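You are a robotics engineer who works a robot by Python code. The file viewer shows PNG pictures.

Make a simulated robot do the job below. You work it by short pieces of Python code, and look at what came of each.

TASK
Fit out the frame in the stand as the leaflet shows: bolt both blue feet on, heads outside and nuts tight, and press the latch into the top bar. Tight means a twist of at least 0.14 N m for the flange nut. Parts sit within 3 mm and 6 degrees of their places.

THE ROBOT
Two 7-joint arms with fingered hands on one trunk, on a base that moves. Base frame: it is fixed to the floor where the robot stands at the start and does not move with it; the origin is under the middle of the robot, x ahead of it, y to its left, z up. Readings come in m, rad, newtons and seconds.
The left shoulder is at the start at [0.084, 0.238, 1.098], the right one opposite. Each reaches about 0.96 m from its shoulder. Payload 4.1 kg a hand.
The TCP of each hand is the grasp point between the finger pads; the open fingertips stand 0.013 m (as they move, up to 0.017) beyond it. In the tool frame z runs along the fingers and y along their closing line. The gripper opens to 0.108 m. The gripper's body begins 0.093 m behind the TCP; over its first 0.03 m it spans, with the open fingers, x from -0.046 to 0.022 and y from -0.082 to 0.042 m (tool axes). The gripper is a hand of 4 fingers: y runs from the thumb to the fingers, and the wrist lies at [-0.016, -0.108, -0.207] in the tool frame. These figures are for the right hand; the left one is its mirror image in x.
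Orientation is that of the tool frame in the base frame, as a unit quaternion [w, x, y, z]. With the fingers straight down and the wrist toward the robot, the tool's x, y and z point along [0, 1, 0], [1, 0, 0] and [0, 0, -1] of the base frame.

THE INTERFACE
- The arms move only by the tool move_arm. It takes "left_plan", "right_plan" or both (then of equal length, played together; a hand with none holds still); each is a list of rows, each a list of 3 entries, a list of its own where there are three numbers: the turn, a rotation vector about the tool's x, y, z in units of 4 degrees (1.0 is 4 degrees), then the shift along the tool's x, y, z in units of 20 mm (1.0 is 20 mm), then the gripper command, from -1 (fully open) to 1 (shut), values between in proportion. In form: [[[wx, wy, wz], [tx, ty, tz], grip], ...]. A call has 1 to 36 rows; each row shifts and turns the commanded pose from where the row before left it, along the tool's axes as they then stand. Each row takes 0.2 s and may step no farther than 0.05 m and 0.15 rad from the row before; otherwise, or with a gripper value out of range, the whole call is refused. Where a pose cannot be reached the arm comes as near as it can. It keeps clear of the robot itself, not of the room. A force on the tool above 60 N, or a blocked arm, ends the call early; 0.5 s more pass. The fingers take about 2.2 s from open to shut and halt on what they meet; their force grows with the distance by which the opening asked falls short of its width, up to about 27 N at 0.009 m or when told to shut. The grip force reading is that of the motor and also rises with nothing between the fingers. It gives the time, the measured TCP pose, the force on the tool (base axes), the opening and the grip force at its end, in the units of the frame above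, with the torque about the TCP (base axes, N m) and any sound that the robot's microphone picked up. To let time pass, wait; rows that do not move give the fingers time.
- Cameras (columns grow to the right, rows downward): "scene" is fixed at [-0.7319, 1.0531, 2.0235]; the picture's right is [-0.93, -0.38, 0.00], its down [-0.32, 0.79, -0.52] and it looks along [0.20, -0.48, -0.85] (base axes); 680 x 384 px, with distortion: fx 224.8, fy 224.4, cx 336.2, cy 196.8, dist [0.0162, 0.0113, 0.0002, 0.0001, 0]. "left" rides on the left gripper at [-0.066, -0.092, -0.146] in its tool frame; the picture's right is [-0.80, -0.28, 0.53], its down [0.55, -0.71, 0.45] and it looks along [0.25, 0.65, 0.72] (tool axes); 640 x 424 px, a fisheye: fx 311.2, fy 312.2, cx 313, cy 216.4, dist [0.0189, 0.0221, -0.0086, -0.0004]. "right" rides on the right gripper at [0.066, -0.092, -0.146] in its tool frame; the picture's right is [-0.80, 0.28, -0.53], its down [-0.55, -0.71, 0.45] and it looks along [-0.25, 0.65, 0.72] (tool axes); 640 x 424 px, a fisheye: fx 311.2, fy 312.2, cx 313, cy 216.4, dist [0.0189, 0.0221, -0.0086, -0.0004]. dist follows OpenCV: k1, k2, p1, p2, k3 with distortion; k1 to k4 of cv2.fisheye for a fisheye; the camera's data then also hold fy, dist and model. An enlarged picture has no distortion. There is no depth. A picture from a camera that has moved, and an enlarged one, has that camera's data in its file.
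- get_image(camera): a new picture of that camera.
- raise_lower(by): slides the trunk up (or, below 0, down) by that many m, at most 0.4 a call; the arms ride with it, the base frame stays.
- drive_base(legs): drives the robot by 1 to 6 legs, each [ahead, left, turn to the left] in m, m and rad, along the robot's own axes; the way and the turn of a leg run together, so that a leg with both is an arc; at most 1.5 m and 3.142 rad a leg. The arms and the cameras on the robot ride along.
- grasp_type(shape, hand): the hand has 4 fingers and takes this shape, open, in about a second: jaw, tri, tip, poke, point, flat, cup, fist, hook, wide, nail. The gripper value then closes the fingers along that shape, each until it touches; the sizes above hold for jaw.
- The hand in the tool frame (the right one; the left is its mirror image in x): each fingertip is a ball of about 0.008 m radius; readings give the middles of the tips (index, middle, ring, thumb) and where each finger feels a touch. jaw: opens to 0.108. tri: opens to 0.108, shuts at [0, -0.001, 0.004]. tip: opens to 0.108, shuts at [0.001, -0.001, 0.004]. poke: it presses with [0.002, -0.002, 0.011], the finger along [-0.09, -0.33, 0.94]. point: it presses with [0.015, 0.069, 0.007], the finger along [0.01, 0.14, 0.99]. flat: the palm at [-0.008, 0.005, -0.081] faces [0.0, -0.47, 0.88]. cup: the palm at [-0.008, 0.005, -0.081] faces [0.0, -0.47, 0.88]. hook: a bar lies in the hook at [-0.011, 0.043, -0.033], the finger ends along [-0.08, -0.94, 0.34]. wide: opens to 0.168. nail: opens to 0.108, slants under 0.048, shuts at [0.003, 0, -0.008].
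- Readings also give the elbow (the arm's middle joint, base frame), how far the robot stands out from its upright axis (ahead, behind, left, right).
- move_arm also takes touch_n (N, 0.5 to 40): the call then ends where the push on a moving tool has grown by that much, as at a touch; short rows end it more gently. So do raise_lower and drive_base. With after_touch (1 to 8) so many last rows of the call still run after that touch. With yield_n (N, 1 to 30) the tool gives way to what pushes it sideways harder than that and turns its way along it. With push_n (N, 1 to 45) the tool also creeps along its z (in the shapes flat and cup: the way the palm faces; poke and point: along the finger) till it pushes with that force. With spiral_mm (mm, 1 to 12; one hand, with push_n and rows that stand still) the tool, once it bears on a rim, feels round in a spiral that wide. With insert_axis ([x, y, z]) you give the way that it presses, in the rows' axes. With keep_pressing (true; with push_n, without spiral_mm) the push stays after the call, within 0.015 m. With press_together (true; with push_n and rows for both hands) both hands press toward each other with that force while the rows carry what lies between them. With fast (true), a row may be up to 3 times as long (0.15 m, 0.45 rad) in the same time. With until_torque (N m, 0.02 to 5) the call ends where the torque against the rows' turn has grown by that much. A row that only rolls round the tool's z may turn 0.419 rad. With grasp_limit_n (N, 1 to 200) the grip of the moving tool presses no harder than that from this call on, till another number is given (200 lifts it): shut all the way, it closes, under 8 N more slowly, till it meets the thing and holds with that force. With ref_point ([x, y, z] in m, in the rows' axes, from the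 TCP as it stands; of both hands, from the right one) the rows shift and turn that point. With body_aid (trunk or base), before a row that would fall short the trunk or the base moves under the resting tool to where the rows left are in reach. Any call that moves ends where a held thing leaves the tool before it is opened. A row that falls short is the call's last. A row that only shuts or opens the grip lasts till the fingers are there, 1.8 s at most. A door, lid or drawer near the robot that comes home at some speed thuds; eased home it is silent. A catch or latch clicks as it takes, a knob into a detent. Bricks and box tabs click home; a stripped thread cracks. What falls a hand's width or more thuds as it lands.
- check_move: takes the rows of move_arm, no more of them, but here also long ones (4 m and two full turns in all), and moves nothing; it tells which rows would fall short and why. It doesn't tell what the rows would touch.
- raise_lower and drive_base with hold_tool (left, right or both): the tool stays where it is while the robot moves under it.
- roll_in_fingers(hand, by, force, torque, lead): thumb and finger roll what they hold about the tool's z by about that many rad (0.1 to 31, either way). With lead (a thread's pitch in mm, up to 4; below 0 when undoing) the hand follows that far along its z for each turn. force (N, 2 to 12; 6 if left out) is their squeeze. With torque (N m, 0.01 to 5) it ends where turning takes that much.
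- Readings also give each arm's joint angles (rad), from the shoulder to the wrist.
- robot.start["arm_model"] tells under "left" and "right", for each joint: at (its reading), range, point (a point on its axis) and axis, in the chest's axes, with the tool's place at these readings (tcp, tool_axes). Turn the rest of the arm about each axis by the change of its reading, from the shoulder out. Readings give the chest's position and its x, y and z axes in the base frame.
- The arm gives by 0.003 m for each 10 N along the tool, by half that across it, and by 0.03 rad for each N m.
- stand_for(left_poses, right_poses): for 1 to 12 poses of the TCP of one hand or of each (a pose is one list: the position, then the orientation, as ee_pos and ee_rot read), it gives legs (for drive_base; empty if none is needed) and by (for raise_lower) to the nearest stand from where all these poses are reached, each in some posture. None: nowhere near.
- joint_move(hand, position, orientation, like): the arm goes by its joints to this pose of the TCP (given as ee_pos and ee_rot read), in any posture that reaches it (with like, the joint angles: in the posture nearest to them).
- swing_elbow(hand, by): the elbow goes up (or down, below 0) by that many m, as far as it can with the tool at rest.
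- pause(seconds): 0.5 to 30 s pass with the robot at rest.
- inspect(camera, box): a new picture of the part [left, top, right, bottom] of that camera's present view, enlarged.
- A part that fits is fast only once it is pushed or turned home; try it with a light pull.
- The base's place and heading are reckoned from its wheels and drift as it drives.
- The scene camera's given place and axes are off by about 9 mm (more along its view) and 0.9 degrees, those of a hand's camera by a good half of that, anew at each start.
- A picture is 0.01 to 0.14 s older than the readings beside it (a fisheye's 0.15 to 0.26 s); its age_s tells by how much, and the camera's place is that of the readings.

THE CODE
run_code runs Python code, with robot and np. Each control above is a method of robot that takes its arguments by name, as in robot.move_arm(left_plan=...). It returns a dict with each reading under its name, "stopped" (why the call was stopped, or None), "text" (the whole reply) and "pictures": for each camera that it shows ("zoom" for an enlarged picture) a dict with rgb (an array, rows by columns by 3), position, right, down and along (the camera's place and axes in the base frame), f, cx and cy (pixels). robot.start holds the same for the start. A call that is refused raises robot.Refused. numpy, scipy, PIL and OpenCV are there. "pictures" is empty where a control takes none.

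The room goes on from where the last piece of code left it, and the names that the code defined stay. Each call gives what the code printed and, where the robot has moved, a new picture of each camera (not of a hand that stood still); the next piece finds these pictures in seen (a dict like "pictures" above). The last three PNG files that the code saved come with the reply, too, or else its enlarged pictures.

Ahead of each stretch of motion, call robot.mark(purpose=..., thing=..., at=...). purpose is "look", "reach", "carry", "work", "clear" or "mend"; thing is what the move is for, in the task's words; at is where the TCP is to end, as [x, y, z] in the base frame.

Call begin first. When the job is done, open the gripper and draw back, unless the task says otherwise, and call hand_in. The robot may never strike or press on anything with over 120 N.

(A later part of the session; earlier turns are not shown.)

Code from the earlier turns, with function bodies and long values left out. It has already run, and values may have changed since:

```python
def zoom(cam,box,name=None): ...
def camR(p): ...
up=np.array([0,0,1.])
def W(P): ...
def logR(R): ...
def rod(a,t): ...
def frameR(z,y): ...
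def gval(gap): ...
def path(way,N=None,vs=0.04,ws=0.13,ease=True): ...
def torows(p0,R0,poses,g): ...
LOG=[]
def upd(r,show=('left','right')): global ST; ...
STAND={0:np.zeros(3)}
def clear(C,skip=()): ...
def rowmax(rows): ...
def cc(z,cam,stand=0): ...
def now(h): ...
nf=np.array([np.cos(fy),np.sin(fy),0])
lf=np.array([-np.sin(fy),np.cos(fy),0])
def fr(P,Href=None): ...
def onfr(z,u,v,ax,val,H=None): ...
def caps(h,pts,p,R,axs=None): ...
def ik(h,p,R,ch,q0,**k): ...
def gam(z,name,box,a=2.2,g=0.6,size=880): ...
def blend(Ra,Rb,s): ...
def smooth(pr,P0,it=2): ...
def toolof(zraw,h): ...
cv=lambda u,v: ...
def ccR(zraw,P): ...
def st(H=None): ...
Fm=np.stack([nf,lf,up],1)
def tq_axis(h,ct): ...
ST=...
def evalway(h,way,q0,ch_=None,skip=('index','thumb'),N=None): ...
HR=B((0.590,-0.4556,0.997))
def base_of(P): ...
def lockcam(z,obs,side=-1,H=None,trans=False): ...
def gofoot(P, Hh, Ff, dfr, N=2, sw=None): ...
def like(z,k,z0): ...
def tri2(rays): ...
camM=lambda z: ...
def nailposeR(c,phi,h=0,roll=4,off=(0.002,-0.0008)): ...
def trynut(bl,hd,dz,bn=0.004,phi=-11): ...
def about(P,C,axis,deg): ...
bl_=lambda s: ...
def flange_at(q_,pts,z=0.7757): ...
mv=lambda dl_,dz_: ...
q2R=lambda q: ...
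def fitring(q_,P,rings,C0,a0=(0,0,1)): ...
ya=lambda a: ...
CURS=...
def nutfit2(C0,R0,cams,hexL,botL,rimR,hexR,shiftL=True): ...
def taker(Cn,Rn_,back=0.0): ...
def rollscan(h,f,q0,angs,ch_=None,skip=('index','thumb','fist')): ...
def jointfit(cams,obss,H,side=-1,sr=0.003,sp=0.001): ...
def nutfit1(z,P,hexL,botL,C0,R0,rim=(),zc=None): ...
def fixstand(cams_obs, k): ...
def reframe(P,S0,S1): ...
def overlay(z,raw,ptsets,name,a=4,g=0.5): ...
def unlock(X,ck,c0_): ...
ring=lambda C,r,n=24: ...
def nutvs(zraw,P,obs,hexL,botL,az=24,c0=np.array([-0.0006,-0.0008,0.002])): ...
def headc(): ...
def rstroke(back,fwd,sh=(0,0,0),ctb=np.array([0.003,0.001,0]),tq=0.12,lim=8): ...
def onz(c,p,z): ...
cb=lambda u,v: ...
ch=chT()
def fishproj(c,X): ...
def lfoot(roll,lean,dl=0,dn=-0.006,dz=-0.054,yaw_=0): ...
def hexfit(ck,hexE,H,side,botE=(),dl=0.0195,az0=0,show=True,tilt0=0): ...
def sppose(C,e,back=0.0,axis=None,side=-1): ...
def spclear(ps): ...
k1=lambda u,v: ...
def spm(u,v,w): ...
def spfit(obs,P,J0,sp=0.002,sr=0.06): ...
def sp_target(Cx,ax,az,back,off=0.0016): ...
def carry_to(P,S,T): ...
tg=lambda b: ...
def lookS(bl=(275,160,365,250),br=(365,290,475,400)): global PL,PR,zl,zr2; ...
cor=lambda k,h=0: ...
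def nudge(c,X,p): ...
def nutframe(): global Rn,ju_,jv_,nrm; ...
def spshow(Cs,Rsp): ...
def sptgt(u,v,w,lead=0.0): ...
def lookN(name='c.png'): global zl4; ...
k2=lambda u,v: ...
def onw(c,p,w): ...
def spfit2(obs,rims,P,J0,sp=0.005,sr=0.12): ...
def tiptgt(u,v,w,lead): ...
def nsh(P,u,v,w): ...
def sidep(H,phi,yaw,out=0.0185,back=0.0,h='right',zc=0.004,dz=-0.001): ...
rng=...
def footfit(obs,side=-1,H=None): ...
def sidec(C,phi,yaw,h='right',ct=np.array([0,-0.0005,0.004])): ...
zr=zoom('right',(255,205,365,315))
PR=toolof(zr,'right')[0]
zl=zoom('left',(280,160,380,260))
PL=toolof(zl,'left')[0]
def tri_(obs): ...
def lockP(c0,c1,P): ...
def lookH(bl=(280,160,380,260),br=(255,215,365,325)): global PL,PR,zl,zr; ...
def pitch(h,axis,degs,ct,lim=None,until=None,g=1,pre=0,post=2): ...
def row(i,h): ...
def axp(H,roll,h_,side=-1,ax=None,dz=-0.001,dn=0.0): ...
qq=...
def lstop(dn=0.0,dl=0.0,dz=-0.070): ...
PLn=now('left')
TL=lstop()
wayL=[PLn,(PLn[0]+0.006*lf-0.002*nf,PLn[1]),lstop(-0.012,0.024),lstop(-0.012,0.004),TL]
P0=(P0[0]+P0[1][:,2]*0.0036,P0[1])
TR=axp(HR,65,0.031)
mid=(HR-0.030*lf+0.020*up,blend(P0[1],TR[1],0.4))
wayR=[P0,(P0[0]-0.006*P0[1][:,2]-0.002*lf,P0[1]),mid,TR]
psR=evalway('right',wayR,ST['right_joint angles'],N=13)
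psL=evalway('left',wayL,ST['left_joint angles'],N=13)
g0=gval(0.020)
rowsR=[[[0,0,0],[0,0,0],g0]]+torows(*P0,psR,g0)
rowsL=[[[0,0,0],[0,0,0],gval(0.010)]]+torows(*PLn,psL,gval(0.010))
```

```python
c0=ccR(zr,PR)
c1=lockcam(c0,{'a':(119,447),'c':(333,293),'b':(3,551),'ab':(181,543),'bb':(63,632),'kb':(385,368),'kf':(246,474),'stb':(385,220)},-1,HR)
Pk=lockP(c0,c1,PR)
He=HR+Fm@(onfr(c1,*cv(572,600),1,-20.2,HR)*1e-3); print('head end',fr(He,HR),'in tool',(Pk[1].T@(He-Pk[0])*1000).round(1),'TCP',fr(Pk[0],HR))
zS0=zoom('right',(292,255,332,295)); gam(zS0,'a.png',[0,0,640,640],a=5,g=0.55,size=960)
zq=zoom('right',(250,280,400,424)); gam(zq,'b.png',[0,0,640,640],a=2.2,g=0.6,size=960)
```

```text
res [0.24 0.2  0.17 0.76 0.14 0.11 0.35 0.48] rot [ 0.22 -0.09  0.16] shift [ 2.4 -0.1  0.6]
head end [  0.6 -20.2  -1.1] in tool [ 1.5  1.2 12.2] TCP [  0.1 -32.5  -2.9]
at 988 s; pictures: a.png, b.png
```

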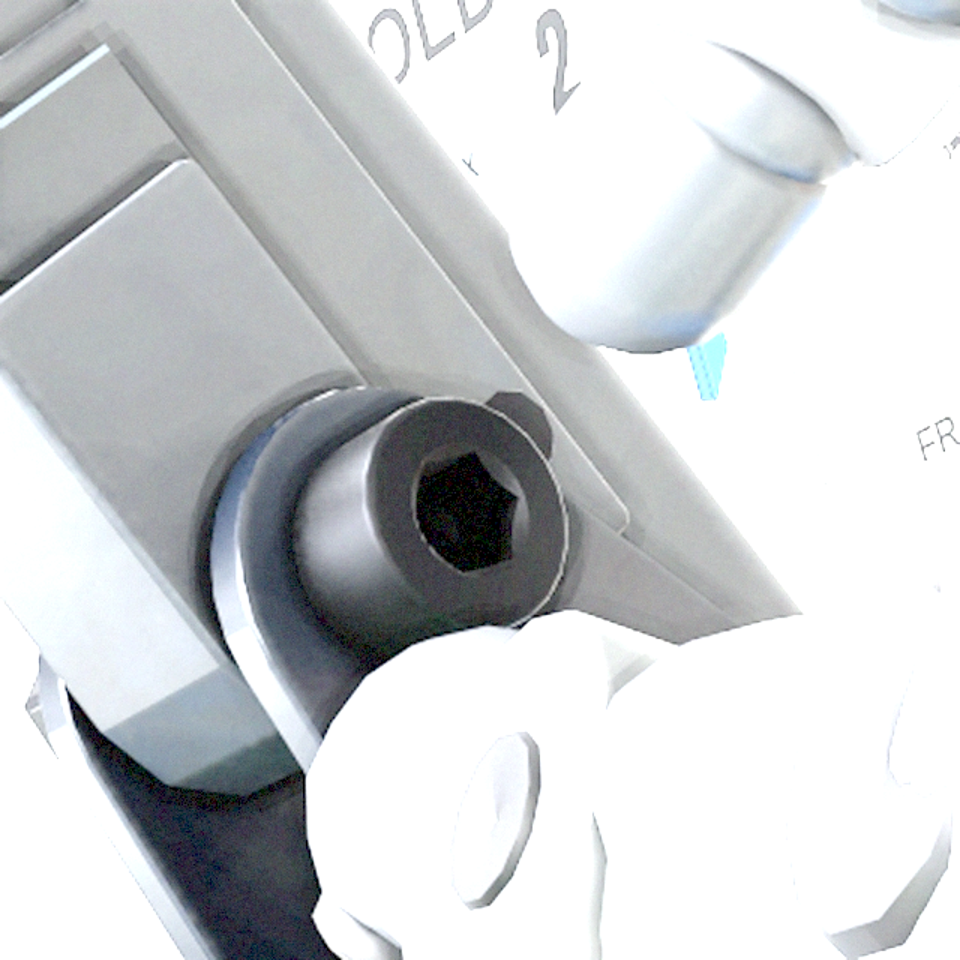

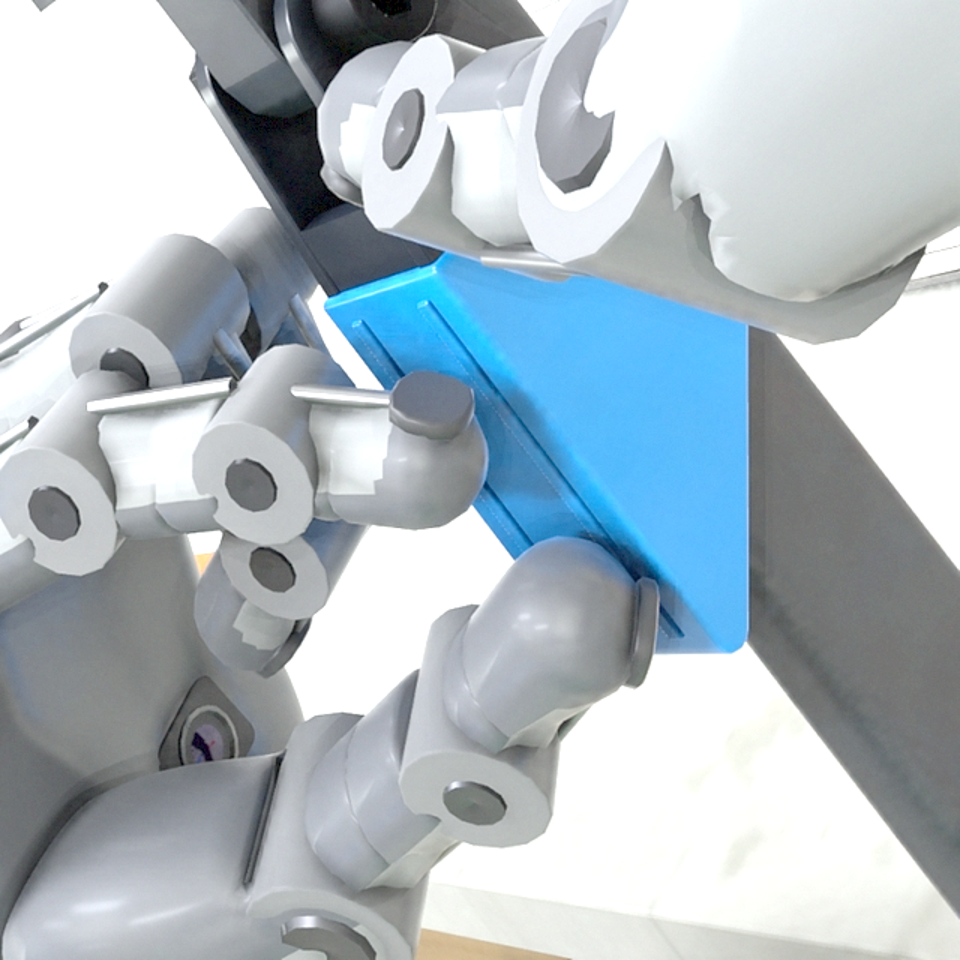

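```python
def relock(zraw,P,c0,c1,cam='right'):
    q=ccR(zraw,P) if cam=='right' else cc(zraw,cam,CURS); Rm=camR(c1)@camR(c0).T; q=dict(q)
    for k_ in ('right','down','along'): q[k_]=Rm@q[k_]
    q['position']=c1['position']; return q
def sockang(c,pts,ctr,lv=-20.2,H=None):
    H=HR if H is None else H
    C=onfr(c,*cv(*ctr),1,lv,H); out=[]
    for p in pts:
        X=onfr(c,*cv(*p),1,lv,H)-C; out.append((np.degrees(np.arctan2(X[0],X[2]))%60,np.hypot(X[0],X[2])))
    print('socket corners (angle from up toward +n, mod 60; radius)',np.round(out,1).tolist())
cS=relock(zS0,PR,c0,c1); sockang(cS,[(473,448),(523,497),(512,558),(465,573),(421,468)],(467,510))
cq=relock(zq,PR,c0,c1)
def edge_tilt(c,p1,p2,lv,H=None):
    H=HR if H is None else H
    a,b=onfr(c,*cv(*p1),1,lv,H),onfr(c,*cv(*p2),1,lv,H); print(a.round(1),b.round(1),'tilt %.1f'%np.degrees(np.arctan2(b[0]-a[0],a[2]-b[2])))
edge_tilt(cq,(447,256),(728,640),-13)
edge_tilt(cq,(424,304),(678,632),-6.5)
```

```text
socket corners (angle from up toward +n, mod 60; radius) [[52.4, 3.6], [54.7, 3.9], [53.2, 3.6], [48.3, 3.5], [47.9, 3.4]]
[-11.3 -13.  -29.1] [-12.8 -13.  -82.9] tilt -1.6
[-13.7  -6.5 -32.7] [-13.4  -6.5 -81. ] tilt 0.3
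at 988 s; pictures: none, as the robot has not moved
```

```python
g1=gval(0.016)
robot.mark(purpose='reach',thing='right bolt head',at=base_of(Pk[0]+Pk[1]@np.array([0.0018,0.0018,0.0102])))
rows=[[[0,0,0],[0.09,0.09,0.15],g1],[[0,0,0],[0,0,0.18],g1],[[0,0,0],[0,0,0.12],g1],[[0,0,0],[0,0,0.06],g1],[[0,0,0],[0,0,0],1],[[0,0,0],[0,0,0],1]]
upd(robot.move_arm(right_plan=rows,grasp_limit_n=9),('right',))
def lookR(br=(275,235,355,315),a=3.0):
    global zr,PR
    zr=zoom('right',br); PR=toolof(zr,'right')[0]; gam(zr,'a.png',[0,0,640,640],a=a,g=0.55,size=960)
    st(HR); ft=np.array(ST['right_fingertips'])*1000; print(ft[0],ft[3],'d %.1f'%np.linalg.norm(ft[0]-ft[3]))
lookR()
```

```text
t 990.3 stopped: None
right W [ 0.5814 -0.4548  0.9939] F(W) [-0.0285 -0.9215  0.1   ] T(W) [ 0.0072 -0.0122 -0.03  ] gap 0.0076 gf 4.0 elbowW [ 0.2226 -0.8806  0.908 ] q [0.367, 0.984, -0.63, 2.136, 0.806, 0.143, 1.426]
  > right_touch: [[0.0021, 0.0053, 0.004], -, -, [0.0002, -0.0061, 0.0036]]
  > right joints allow a turn about the tool's z of: [3.316, -6.109]
left [-24.6  -2.1 -57.5] gap 0.0091 gf 0.0 F [-0.25  0.59  0.4 ] T [ 0.02 -0.01  0.03] touch None
right [  0.7 -22.4  -3.1] gap 0.0076 gf 4.0 F [-0.05 -0.92  0.1 ] T [ 0.01 -0.01 -0.03] touch [[0.0021, 0.0053, 0.004], None, None, [0.0002, -0.0061, 0.0036]]
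[ 1.8 12.4  4.1] [ -0.9 -12.4   3. ] d 25.0
at 991 s; pictures: scene, right, a.png
```

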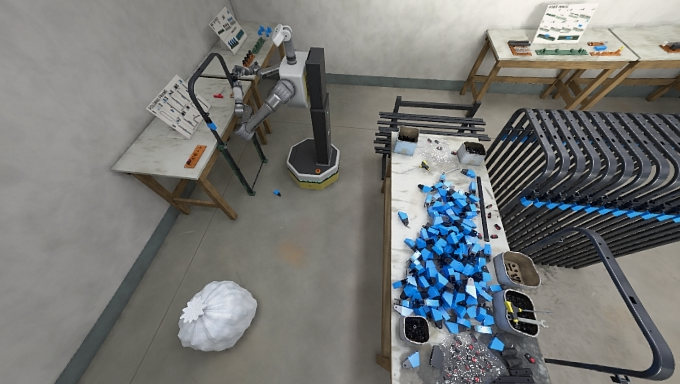

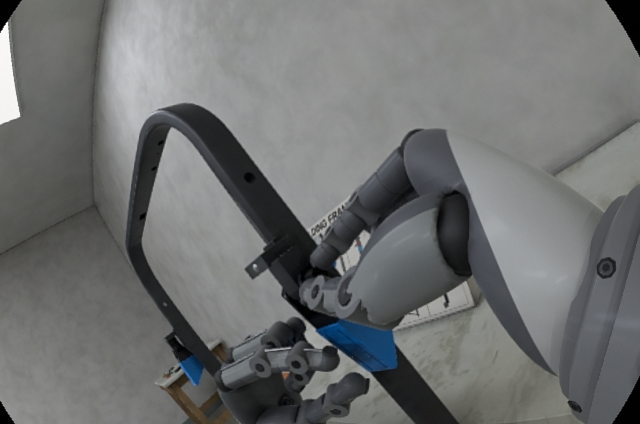

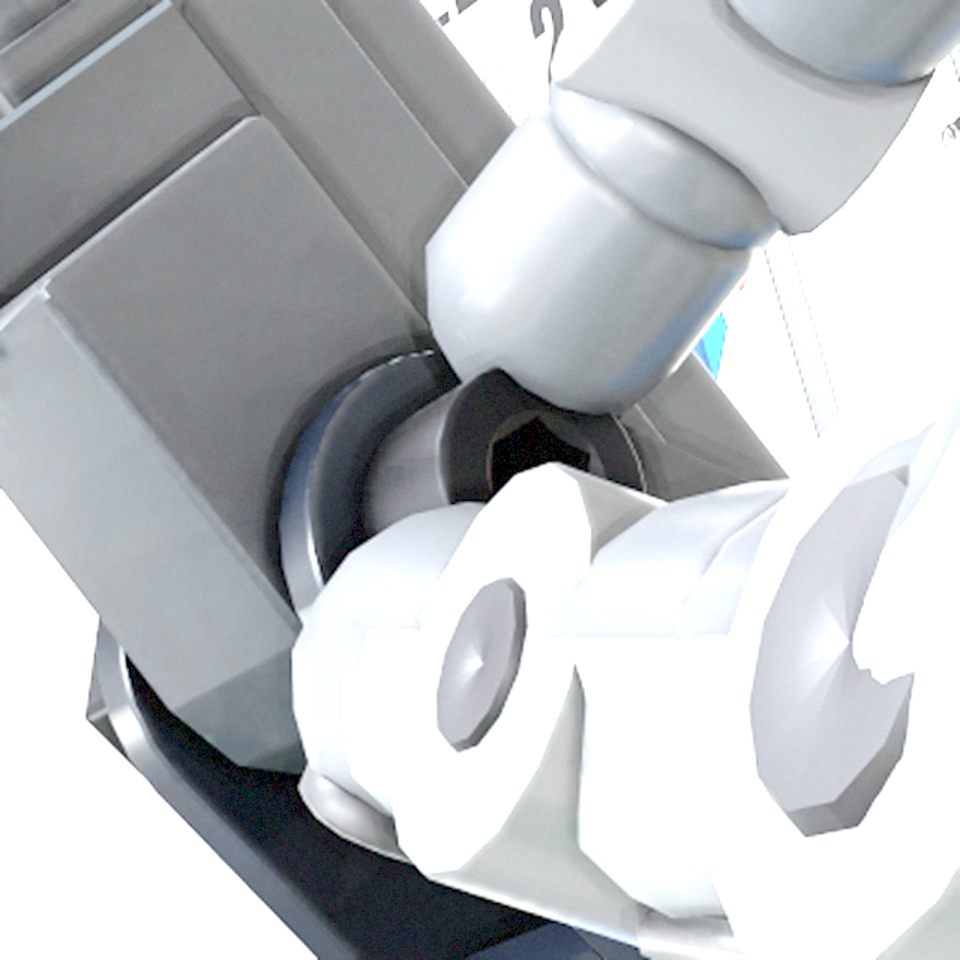

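```python
def rollz(h,degs,ct,lim=None,until=None,g=1,pre=0,post=3,dz=0.0,**kw):
    P=now(h); rows=[[[0,0,0],[0,0,dz/0.02/max(pre,1)],g]]*pre+[[[0,0,d/4],[0,0,0],g] for d in degs]+[[[0,0,0],[0,0,0],g]]*post
    kw[h+'_plan']=rows; kw['ref_point']=[float(v) for v in ct]
    if lim: kw['grasp_limit_n']=lim
    if until: kw['until_torque']=until
    r=upd(robot.move_arm(**kw),(h,)); P2=now(h)
    print('turned %.1f'%np.degrees(logR(P2[1]@P[1].T)@P[1][:,2]),'F tool, Tz',tq_axis(h,ct),'mean F',[ (hh,(rod(up,STAND[CURS][2])@np.array(r[hh+'_mean force'])@Fm).round(2)) for hh in ('left','right') if hh+'_mean force' in r])
    return r
ct=np.array([0.0006,-0.0002,0.0036])
robot.mark(purpose='work',thing='right bolt head',at=base_of(now('right')[0]))
r=rollz('right',[3,5,5,4,3],ct,lim=18,pre=3,dz=0.0007)
lookR()
```

```text
t 996.7 stopped: None
right W [ 0.5813 -0.4552  0.9945] F(W) [ 0.3591 -1.0203 -0.2   ] T(W) [ 0.0025  0.0097 -0.03  ] gap 0.008 gf 11.6 elbowW [ 0.2183 -0.8783  0.899 ] q [0.33, 0.958, -0.499, 2.231, 0.902, -0.201, 1.639]
  > right_touch: [[0.0032, 0.007, 0.0062], -, -, [0.0012, -0.0048, 0.0027]]
  > right joints allow a turn about the tool's z of: [2.967, -6.283]
turned 19.6 F tool, Tz (array([-0.2,  0.3, -1. ]), np.float64(0.009)) mean F [('left', array([-0.95,  0.25, -0.26])), ('right', array([ 1.14, -0.71,  1.15]))]
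left [-24.5  -2.3 -57.7] gap 0.0122 gf 0.0 F [ 0.32  0.02 -0.3 ] T [ 0.01 -0.    0.01] touch None
right [  0.6 -22.7  -2.5] gap 0.008 gf 11.6 F [ 0.34 -1.03 -0.2 ] T [ 0.    0.01 -0.03] touch [[0.0032, 0.007, 0.0062], None, None, [0.0012, -0.0048, 0.0027]]
[ 3.2 10.9  3.6] [  0.8 -10.8   2.8] d 21.8
at 997 s; pictures: scene, right, a.png
```

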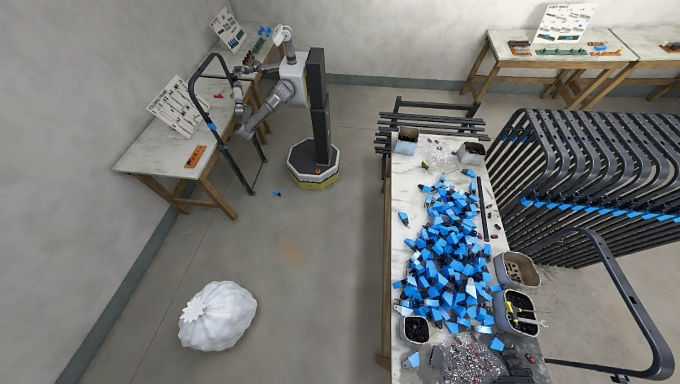

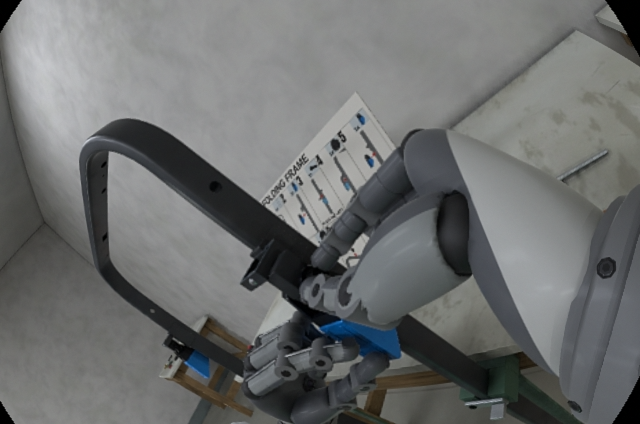

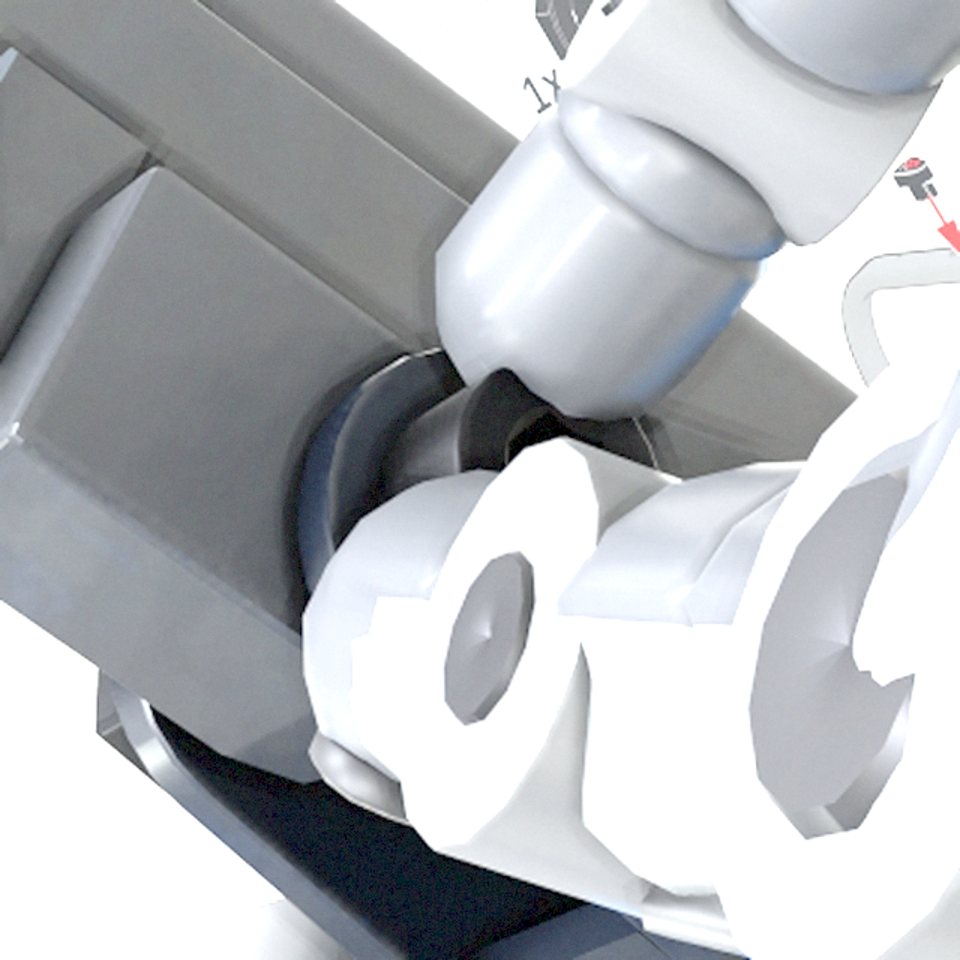

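```python
ct=np.array([0.0018,0.0,0.0032])
r=rollz('right',[2,4,4,4,4,2],ct,lim=200,pre=3,dz=0.0007,until=0.25)
lookR()
zq=zoom('right',(270,270,420,420)); gam(zq,'b.png',[0,0,640,640],a=2.2,g=0.6,size=960)
```

```text
t 1003.5 stopped: None
right W [ 0.5804 -0.4594  0.9946] F(W) [ -0.5643 -11.9303   0.6   ] T(W) [ 0.0144 -0.0243 -0.03  ] gap 0.0036 gf 17.1 elbowW [ 0.229  -0.8889  0.9195] q [0.374, 1.014, -0.457, 2.288, 1.005, -0.454, 1.925]
  > right joints allow a turn about the tool's z of: [2.443, -6.283]
turned 20.4 F tool, Tz (array([  0.4,  -0.9, -11.9]), np.float64(-0.023)) mean F [('left', array([-0.29, -0.2 ,  0.16])), ('right', array([ -0.06, -10.4 ,   0.04]))]
left [-25.   -2.4 -57.1] gap 0.0107 gf 0.0 F [ 0.17 -0.15  0.5 ] T [0.01 0.02 0.02] touch None
right [ -0.3 -26.9  -2.4] gap 0.0036 gf 17.1 F [ -0.83 -11.92   0.6 ] T [ 0.01 -0.02 -0.03] touch None
[2.  5.8 3.9] [ 2.  -4.4  1.8] d 10.4
at 1005 s; pictures: scene, right, a.png, b.png
```

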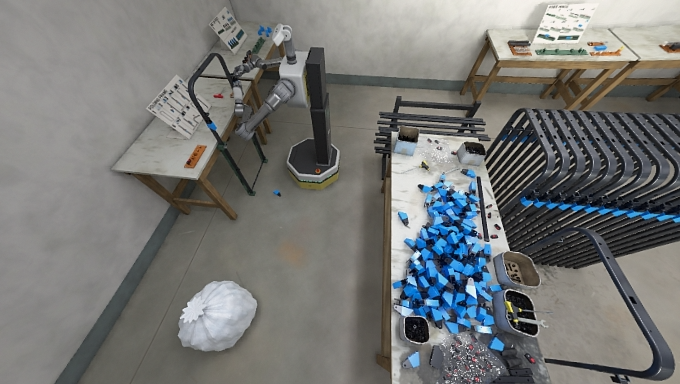

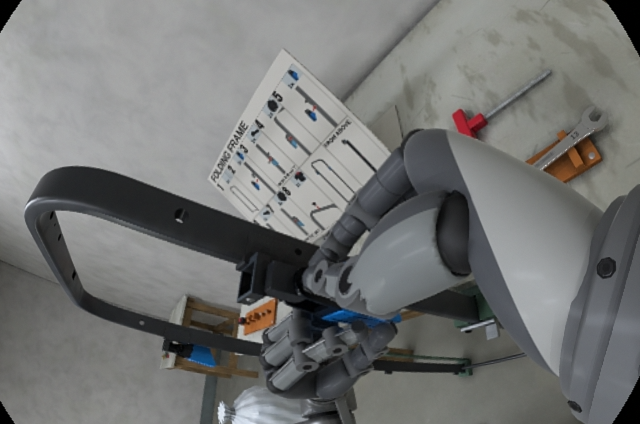

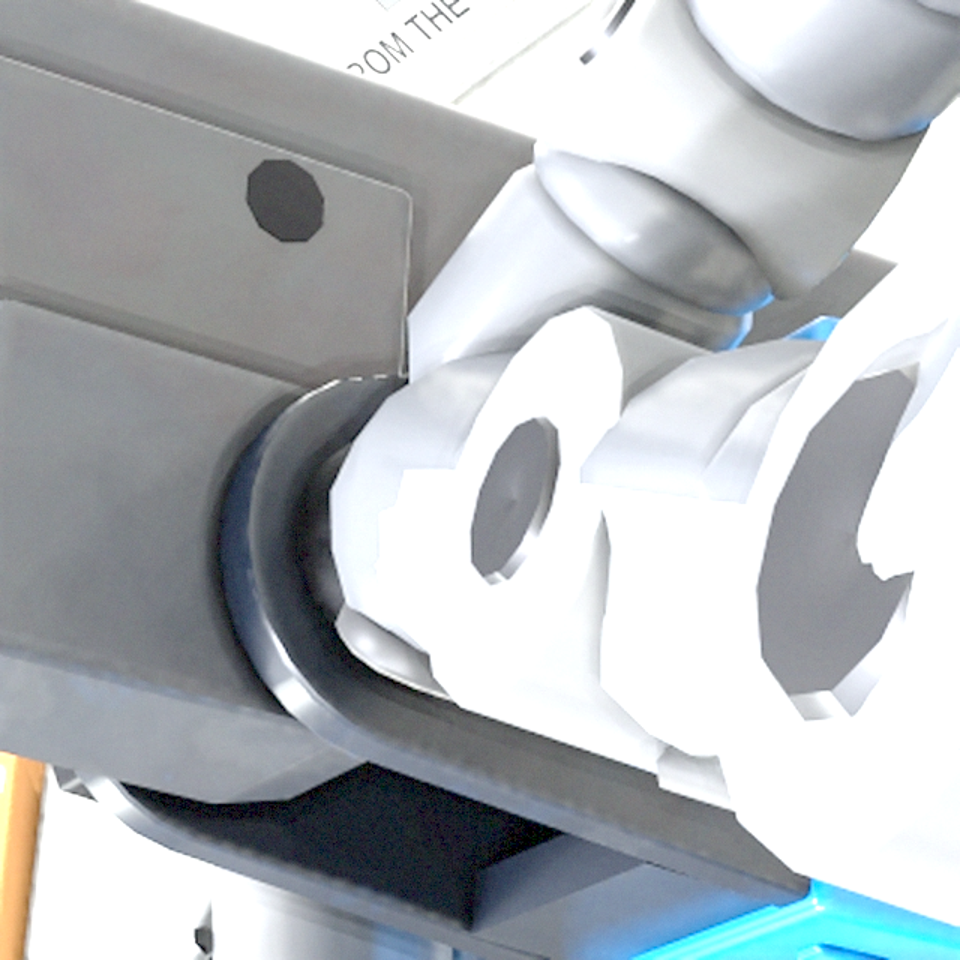

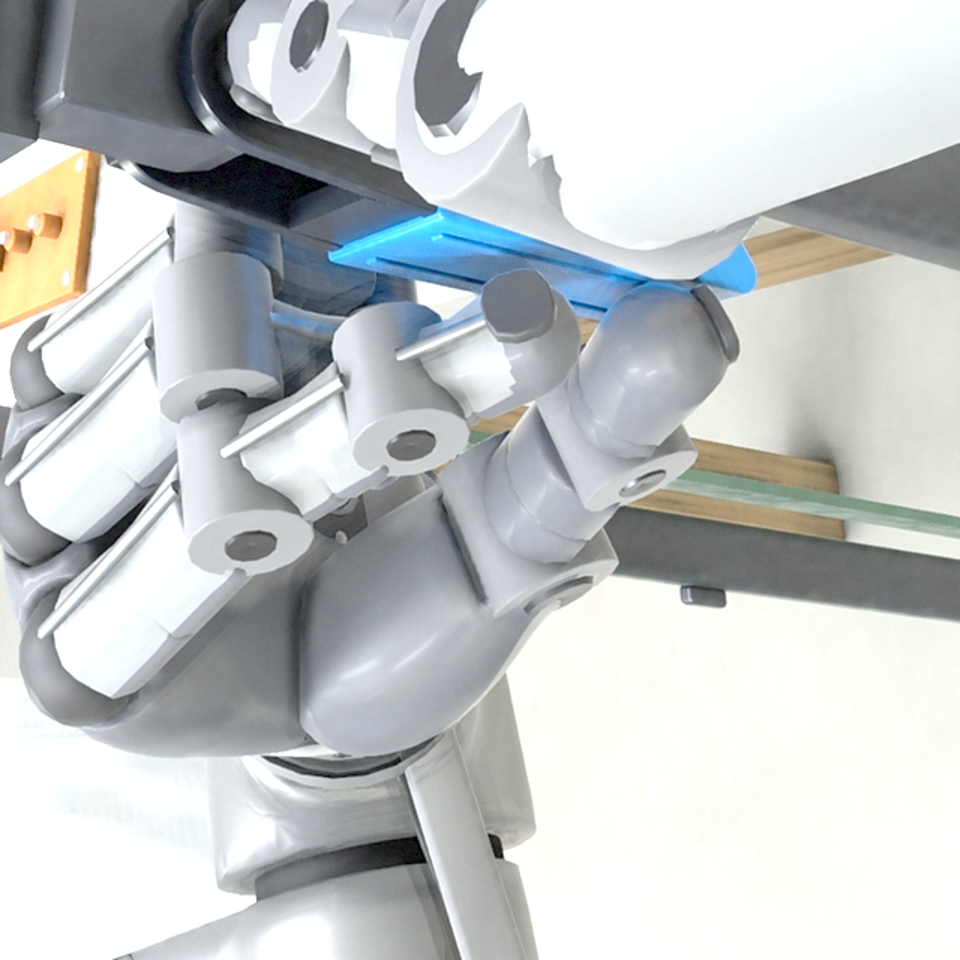

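```python
def nailp(H,side,lean=18,yaw=10,roll=0,lin=0.0168,back=0.0,dz=-0.0012,dn=0.0):
    """the hand inside the frame, nails on the nut; side -1: right bracket (left hand)"""
    o=side*lf
    z=(o*np.cos(np.radians(yaw))+nf*np.sin(np.radians(yaw)))*np.cos(np.radians(lean))+up*np.sin(np.radians(lean))
    R=frameR(z,up); C=H-lin*o+dz*up+dn*nf
    P=(C-R@np.array([0.003*side,0,0.0003])-back*z,R)
    return about(P,C,lf,roll)
def footgrip(H,side,tilt=0,lo=0.005,zg=-0.043):
    """the hand outside, pinching the blue body front to back; tilt + = bottom to the leg"""
    R=frameR(-side*lf,nf); P=(H+side*lo*lf+0.0066*nf+zg*up-R@np.array([0,0,0.0035]),R)
    return about(P,H-0.001*up,-lf,tilt)
PLn=now('left'); PRn=now('right'); PRn=(PRn[0]+0.0036*PRn[1][:,2],PRn[1])
preL=nailp(HR,-1,back=0.036); preR=footgrip(HR,-1,-1,lo=0.027)
wayL=[PLn,(PLn[0]+0.02*lf-0.008*nf,PLn[1]),(preL[0]-0.012*up-0.01*nf,preL[1]),preL]
wayR=[PRn,(PRn[0]-0.016*lf,PRn[1]),(preR[0]-0.004*lf+0.006*up,preR[1]),preR,footgrip(HR,-1,-1,lo=0.016)]
psL=evalway('left',wayL,ST['left_joint angles'],N=10); psR=evalway('right',wayR,ST['right_joint angles'],N=10)
evalway('left',[preL,nailp(HR,-1)],ST['left_joint angles'],N=4)
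evalway('right',[footgrip(HR,-1,0),footgrip(HR,-1,-40)],ST['right_joint angles'],N=6); evalway('right',[footgrip(HR,-1,0),footgrip(HR,-1,35)],ST['right_joint angles'],N=6)
print([fr(p,HR).round(0).tolist() for p,R in psR]); print([fr(p,HR).round(0).tolist() for p,R in psL])
```

```text
left 10 err 0.000 margin 0.70 [ 0.78  0.64 -1.27  1.81  0.84  0.79  0.01] clear (np.float64(0.023), 'fist', 'legR') 0 qend [ 0.74  0.51 -1.15  1.59  0.71  1.11  0.31] elbow [0.36 0.02 0.87]
right 10 err 0.000 margin 0.24 [ 0.37  1.04 -0.46  2.28  1.04 -0.43  1.91] clear (np.float64(0.035), 'fist', 'footR') 9 qend [ 0.33  0.95 -0.56  2.18  0.97 -0.19  1.61] elbow [ 0.21 -0.89  0.89]
left 4 err 0.000 margin 0.84 [ 0.84  0.55 -1.28  1.61  0.85  1.17  0.21] clear (np.float64(0.02), 'fist', 'legR') 3 qend [ 0.83  0.48 -1.22  1.57  0.81  1.11  0.23] elbow [ 0.38 -0.    0.88]
right 6 err 0.000 margin 0.19 [ 0.42  1.04 -0.49  2.33  1.16 -0.68  2.19] clear (np.float64(0.024), 'fist', 'footR') 0 qend [ 0.42  1.04 -0.49  2.33  1.16 -0.68  2.19] elbow [ 0.23 -0.9   0.93]
right 6 err 0.000 margin 0.36 [ 0.35  0.92 -0.59  2.15  0.89 -0.14  1.61] clear (np.float64(0.024), 'fist', 'footR') 0 qend [ 0.49  0.94 -0.82  1.91  0.72  0.42  1.35] elbow [ 0.26 -0.87  0.91]
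[[-1.0, -30.0, -1.0], [-0.0, -37.0, -3.0], [1.0, -38.0, -8.0], [2.0, -38.0, -14.0], [3.0, -37.0, -20.0], [4.0, -36.0, -26.0], [5.0, -35.0, -32.0], [6.0, -32.0, -38.0], [6.0, -26.0, -42.0], [6.0, -20.0, -43.0]]
[[-27.0, 6.0, -57.0], [-30.0, 16.0, -56.0], [-29.0, 23.0, -52.0], [-26.0, 28.0, -47.0], [-23.0, 33.0, -42.0], [-20.0, 38.0, -37.0], [-17.0, 44.0, -32.0], [-13.0, 48.0, -26.0], [-8.0, 51.0, -19.0], [-3.0, 51.0, -12.0]]
at 1008 s; pictures: none, as the robot has not moved
```

```python
TR=footgrip(HR,-1,0,lo=0.005)
wayR=[PRn,(PRn[0]-0.016*lf,PRn[1]),(preR[0]-0.004*lf+0.006*up,preR[1]),preR,TR]
psR=smooth(path(wayR,N=11),PRn,1); psL=smooth(path(wayL,N=11),PLn,1)
g2=gval(0.066); z3=[0,0,0]
rowsR=torows(*PRn,psR,g2)+[[z3,z3,1]]*2
rowsL=torows(*PLn,psL,np.linspace(gval(0.012),gval(0.05),11))+[[z3,z3,gval(0.055)]]*2
robot.mark(purpose='reach',thing='right blue foot and its flange nut',at=base_of(TR[0]))
upd(robot.move_arm(left_plan=rowsL,right_plan=rowsR,grasp_limit_n=12))
upd(robot.grasp_type(shape='nail',hand='left'),('left',))
lookH(bl=(270,200,390,320),br=(200,150,380,330))
```

```text
t 1013.5 stopped: None
left W [ 0.5766 -0.3788  0.984 ] F(W) [0.2926 0.3382 0.1   ] T(W) [-0.0266  0.0171  0.02  ] gap 0.0545 gf 0.1 elbowW [0.3528 0.0428 0.8973] q [0.834, 0.574, -1.29, 1.63, 0.85, 1.194, 0.202]
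right W [ 0.588  -0.4397  0.9544] F(W) [-0.8246  0.0038 -1.2   ] T(W) [ 0.0025  0.0097 -0.01  ] gap 0.0345 gf 12.3 elbowW [ 0.2174 -0.8593  0.8744] q [0.321, 0.894, -0.545, 2.183, 0.918, -0.227, 1.607]
  > right_touch: [[-0.0006, 0.0171, 0.0046], -, -, [-0.0022, -0.0216, 0.0024]]
  > left joints allow a turn about the tool's z of: [6.283, -4.538]
  > right joints allow a turn about the tool's z of: [2.967, -6.283]
t 1014.5 stopped: None
left W [ 0.5766 -0.3788  0.984 ] F(W) [ 0.0798  1.5276 -0.3   ] T(W) [-0.0268 -0.0241  0.01  ] gap 0.1044 gf 0.0 elbowW [0.3528 0.0428 0.8973] q [0.834, 0.574, -1.29, 1.63, 0.85, 1.194, 0.202]
  > right_touch: [[-0.0003, 0.0169, 0.0042], -, -, [-0.0025, -0.0214, 0.003]]
left [ -2.4  53.8 -13. ] gap 0.1044 gf 0.0 F [ 0.11  1.53 -0.3 ] T [-0.03 -0.02  0.01] touch None
right [  7.7  -7.4 -42.6] gap 0.0351 gf 12.4 F [0.4 0.3 0.7] T [-0.02 -0.    0.01] touch [[-0.0003, 0.0169, 0.0042], None, None, [-0.0025, -0.0214, 0.003]]
[[0.001, 0.0223, 0.0036], [-0.009, -0.0029, -0.063], [-0.0284, -0.0039, -0.0716], [-0.002, -0.0282, 0.0035]]
at 1016 s; pictures: scene, right, left, a.png, b.png
```

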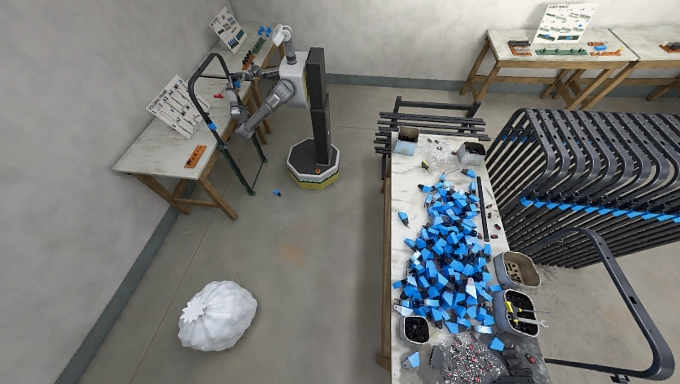

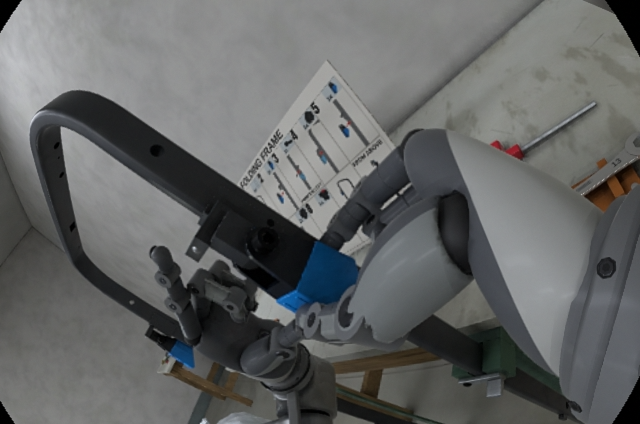

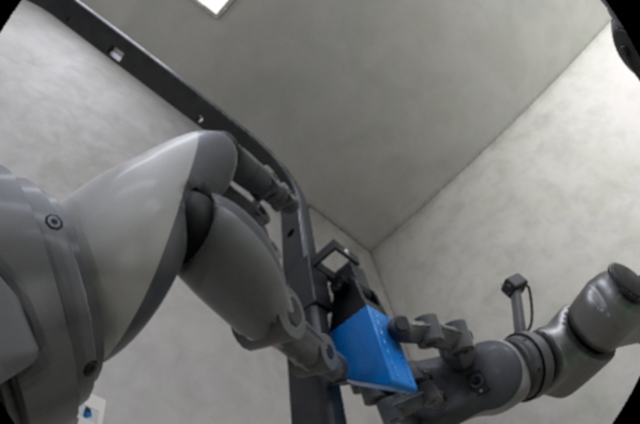

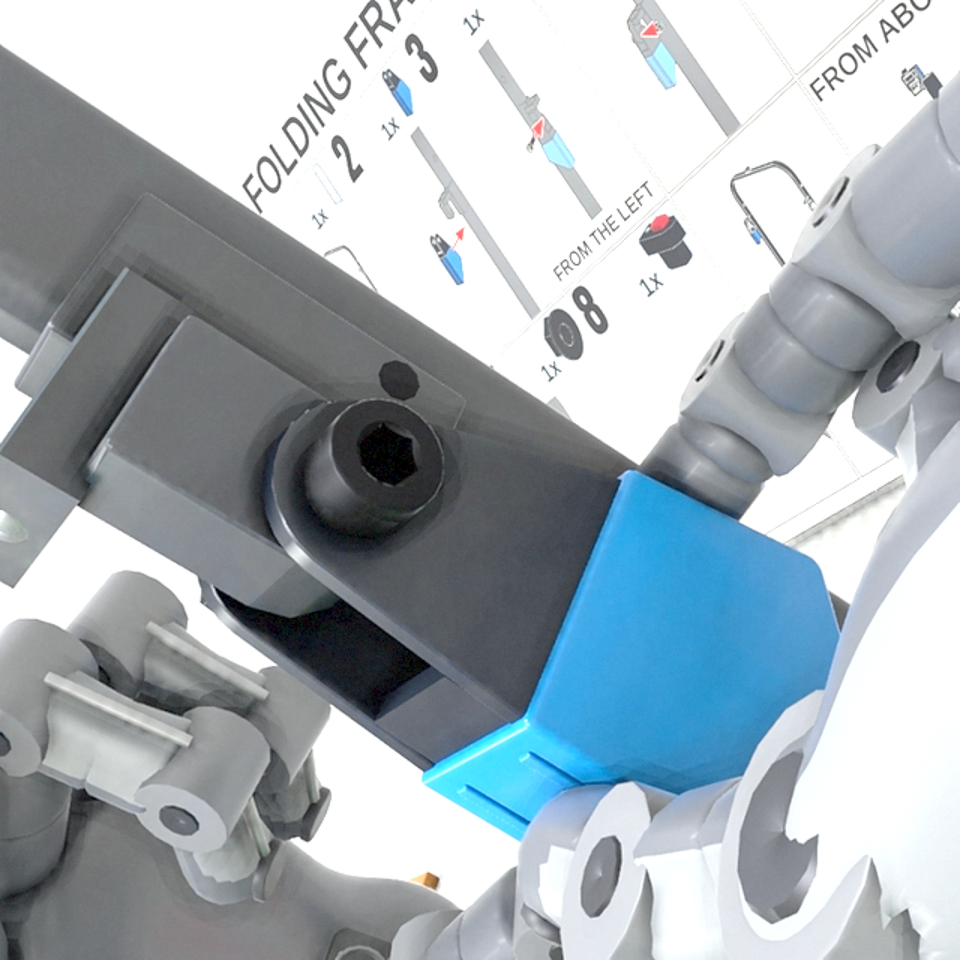

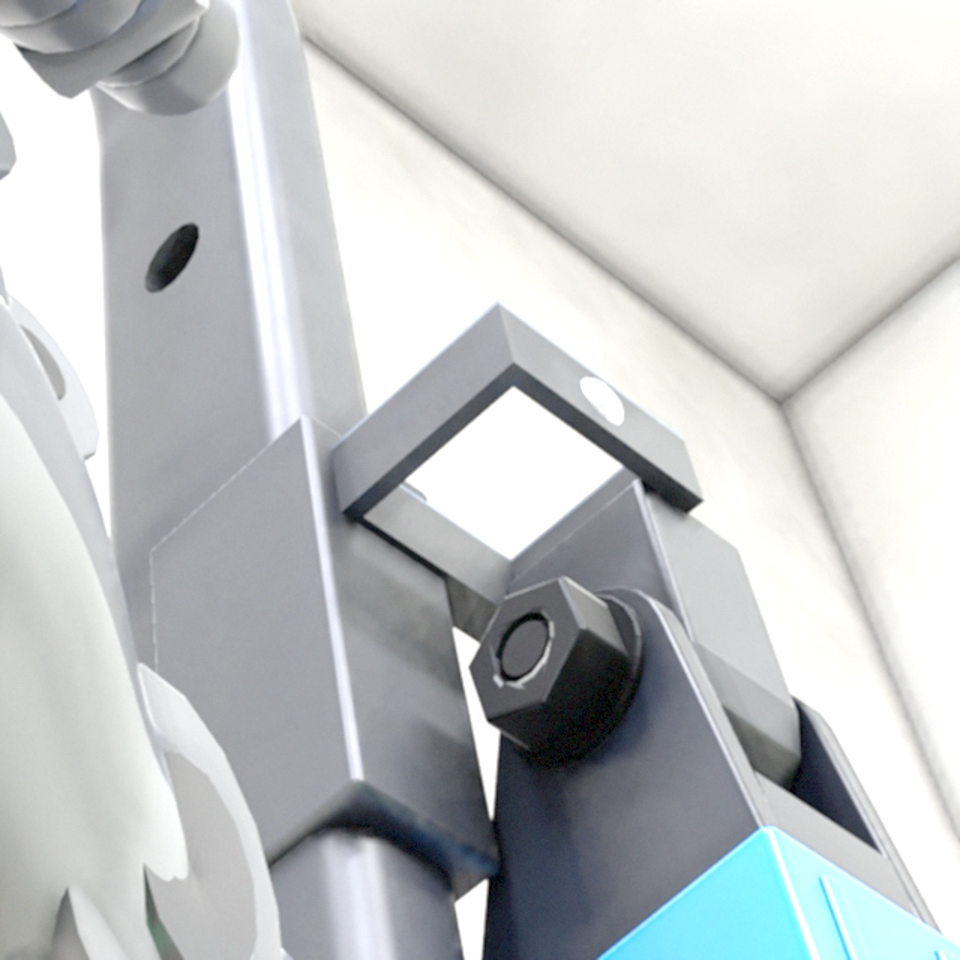

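```python
cl0=cc(zl,'left',8)
cl1=lockcam(cl0,{'ab':(703,501),'a':(685,443),'bb':(514,362),'b':(499,303),'db':(342,513),'kfi':(639,480),'stfi':(302,418),'sbfi':(361,780)},-1,HR)
PLk=lockP(cl0,cl1,PL); print('left TCP',fr(PLk[0],HR))
for lv in (19.0,20.0): print(onfr(cl1,*cv(524,649),1,lv,HR).round(1))
sockang(cl1,[(563,576),(581,632),(545,701),(490,720),(470,665),(505,600)],(525,649),lv=19.6)
c0=ccR(zr,PR); c1=lockcam(c0,{'c':(128,268),'ab':(80,502),'kb':(189,316),'kf':(109,436),'stb':(146,193),'sh':(399,380)},-1,HR)
sockang(c1,[(382,421),(412,438),(418,470),(393,486),(364,469),(358,438)],(388,454),lv=-19.8)
print(onfr(c1,*cv(388,454),1,-19.8,HR).round(1))
edge_tilt(c1,(530,718),(634,472),-13)
He,Ax=footfit([(c1,'ti',(423,779),1),(c1,'to',(528,718),1),(c1,'he',(388,454),0.5),(cl1,'ti',(766,827),1),(cl1,'ne',(525,649),0.7)])
```

```text
res [0.24 0.22 0.12 0.16 0.29 0.22 0.56 0.13] rot [-0.09 -0.18 -0.08] shift [-0.8  1.   0.5]
left TCP [ -3.7  51.8 -13. ]
[ 1.9 19.   0.9]
[ 1.2 20.  -0.3]
socket corners (angle from up toward +n, mod 60; radius) [[7.1, 7.6], [4.5, 7.0], [6.3, 7.2], [9.2, 7.2], [3.9, 7.2], [7.2, 7.3]]
res [0.16 0.45 0.11 0.65 0.17 0.11] rot [ 0.    0.01 -0.09] shift [ 0.9 -0.6  0.8]
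socket corners (angle from up toward +n, mod 60; radius) [[55.5, 3.7], [55.4, 3.6], [55.4, 3.6], [57.0, 3.5], [56.8, 3.4], [55.4, 3.6]]
[ -0.3 -19.8  -0.7]
[-14.4 -13.  -28.3] [ 20.6 -13.  -30.2] tilt 86.8
res [0.3 0.5 0.3 0.3 0.1] shift [ 0.4  1.8 -1.6] tilt(+ to leg) -0.7 swing -1.4 yaw 0.7 head end [  0.6 -18.2  -1.1]
at 1016 s; pictures: none, as the robot has not moved
```

```python
TN=nailp(HR,-1,lin=0.0183,dn=0.0007)
T1=(TN[0]-0.009*TN[1][:,2],TN[1])
ps=path([PLk,T1],N=8)
gn=gval(0.019)
robot.mark(purpose='reach',thing='right flange nut',at=base_of(TN[0]))
rows=[[z3,z3,0.0],[z3,z3,0.4]]+torows(*PLk,ps,gn)
upd(robot.move_arm(left_plan=rows,touch_n=3,grasp_limit_n=6),('left',))
lookH(bl=(275,225,365,315),br=(165,205,275,315)); print(ST['left_fingertips'])
```

```text
t 1020.1 stopped: None
left W [ 0.5815 -0.4046  0.9921] F(W) [ 0.5339  0.0703 -0.1   ] T(W) [-0.0095  0.0437 -0.02  ] gap 0.02 gf 0.0 elbowW [0.3609 0.0297 0.8944] q [0.857, 0.527, -1.278, 1.609, 0.864, 1.152, 0.19]
  > right_touch: [[0.0006, 0.0166, 0.0037], -, -, [-0.0019, -0.0219, 0.0032]]
  > left joints allow a turn about the tool's z of: [6.283, -4.538]
left [ 1.9 27.9 -4.9] gap 0.02 gf 0.0 F [ 0.54  0.06 -0.1 ] T [-0.01  0.04 -0.02] touch None
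right [  7.6  -7.3 -42.5] gap 0.034 gf 11.4 F [0.33 0.43 0.3 ] T [-0.   -0.01  0.01] touch [[0.0006, 0.0166, 0.0037], None, None, [-0.0019, -0.0219, 0.0032]]
[[0.001, 0.0223, 0.0036], [-0.009, -0.0029, -0.063], [-0.0284, -0.0039, -0.0716], [-0.002, -0.0282, 0.0035]]
[[-0.0018, 0.0171, -0.0076], [0.0102, -0.0042, -0.0511], [0.0273, -0.0079, -0.0601], [-0.0004, -0.0169, -0.0091]]
at 1021 s; pictures: scene, left, a.png, b.png
```

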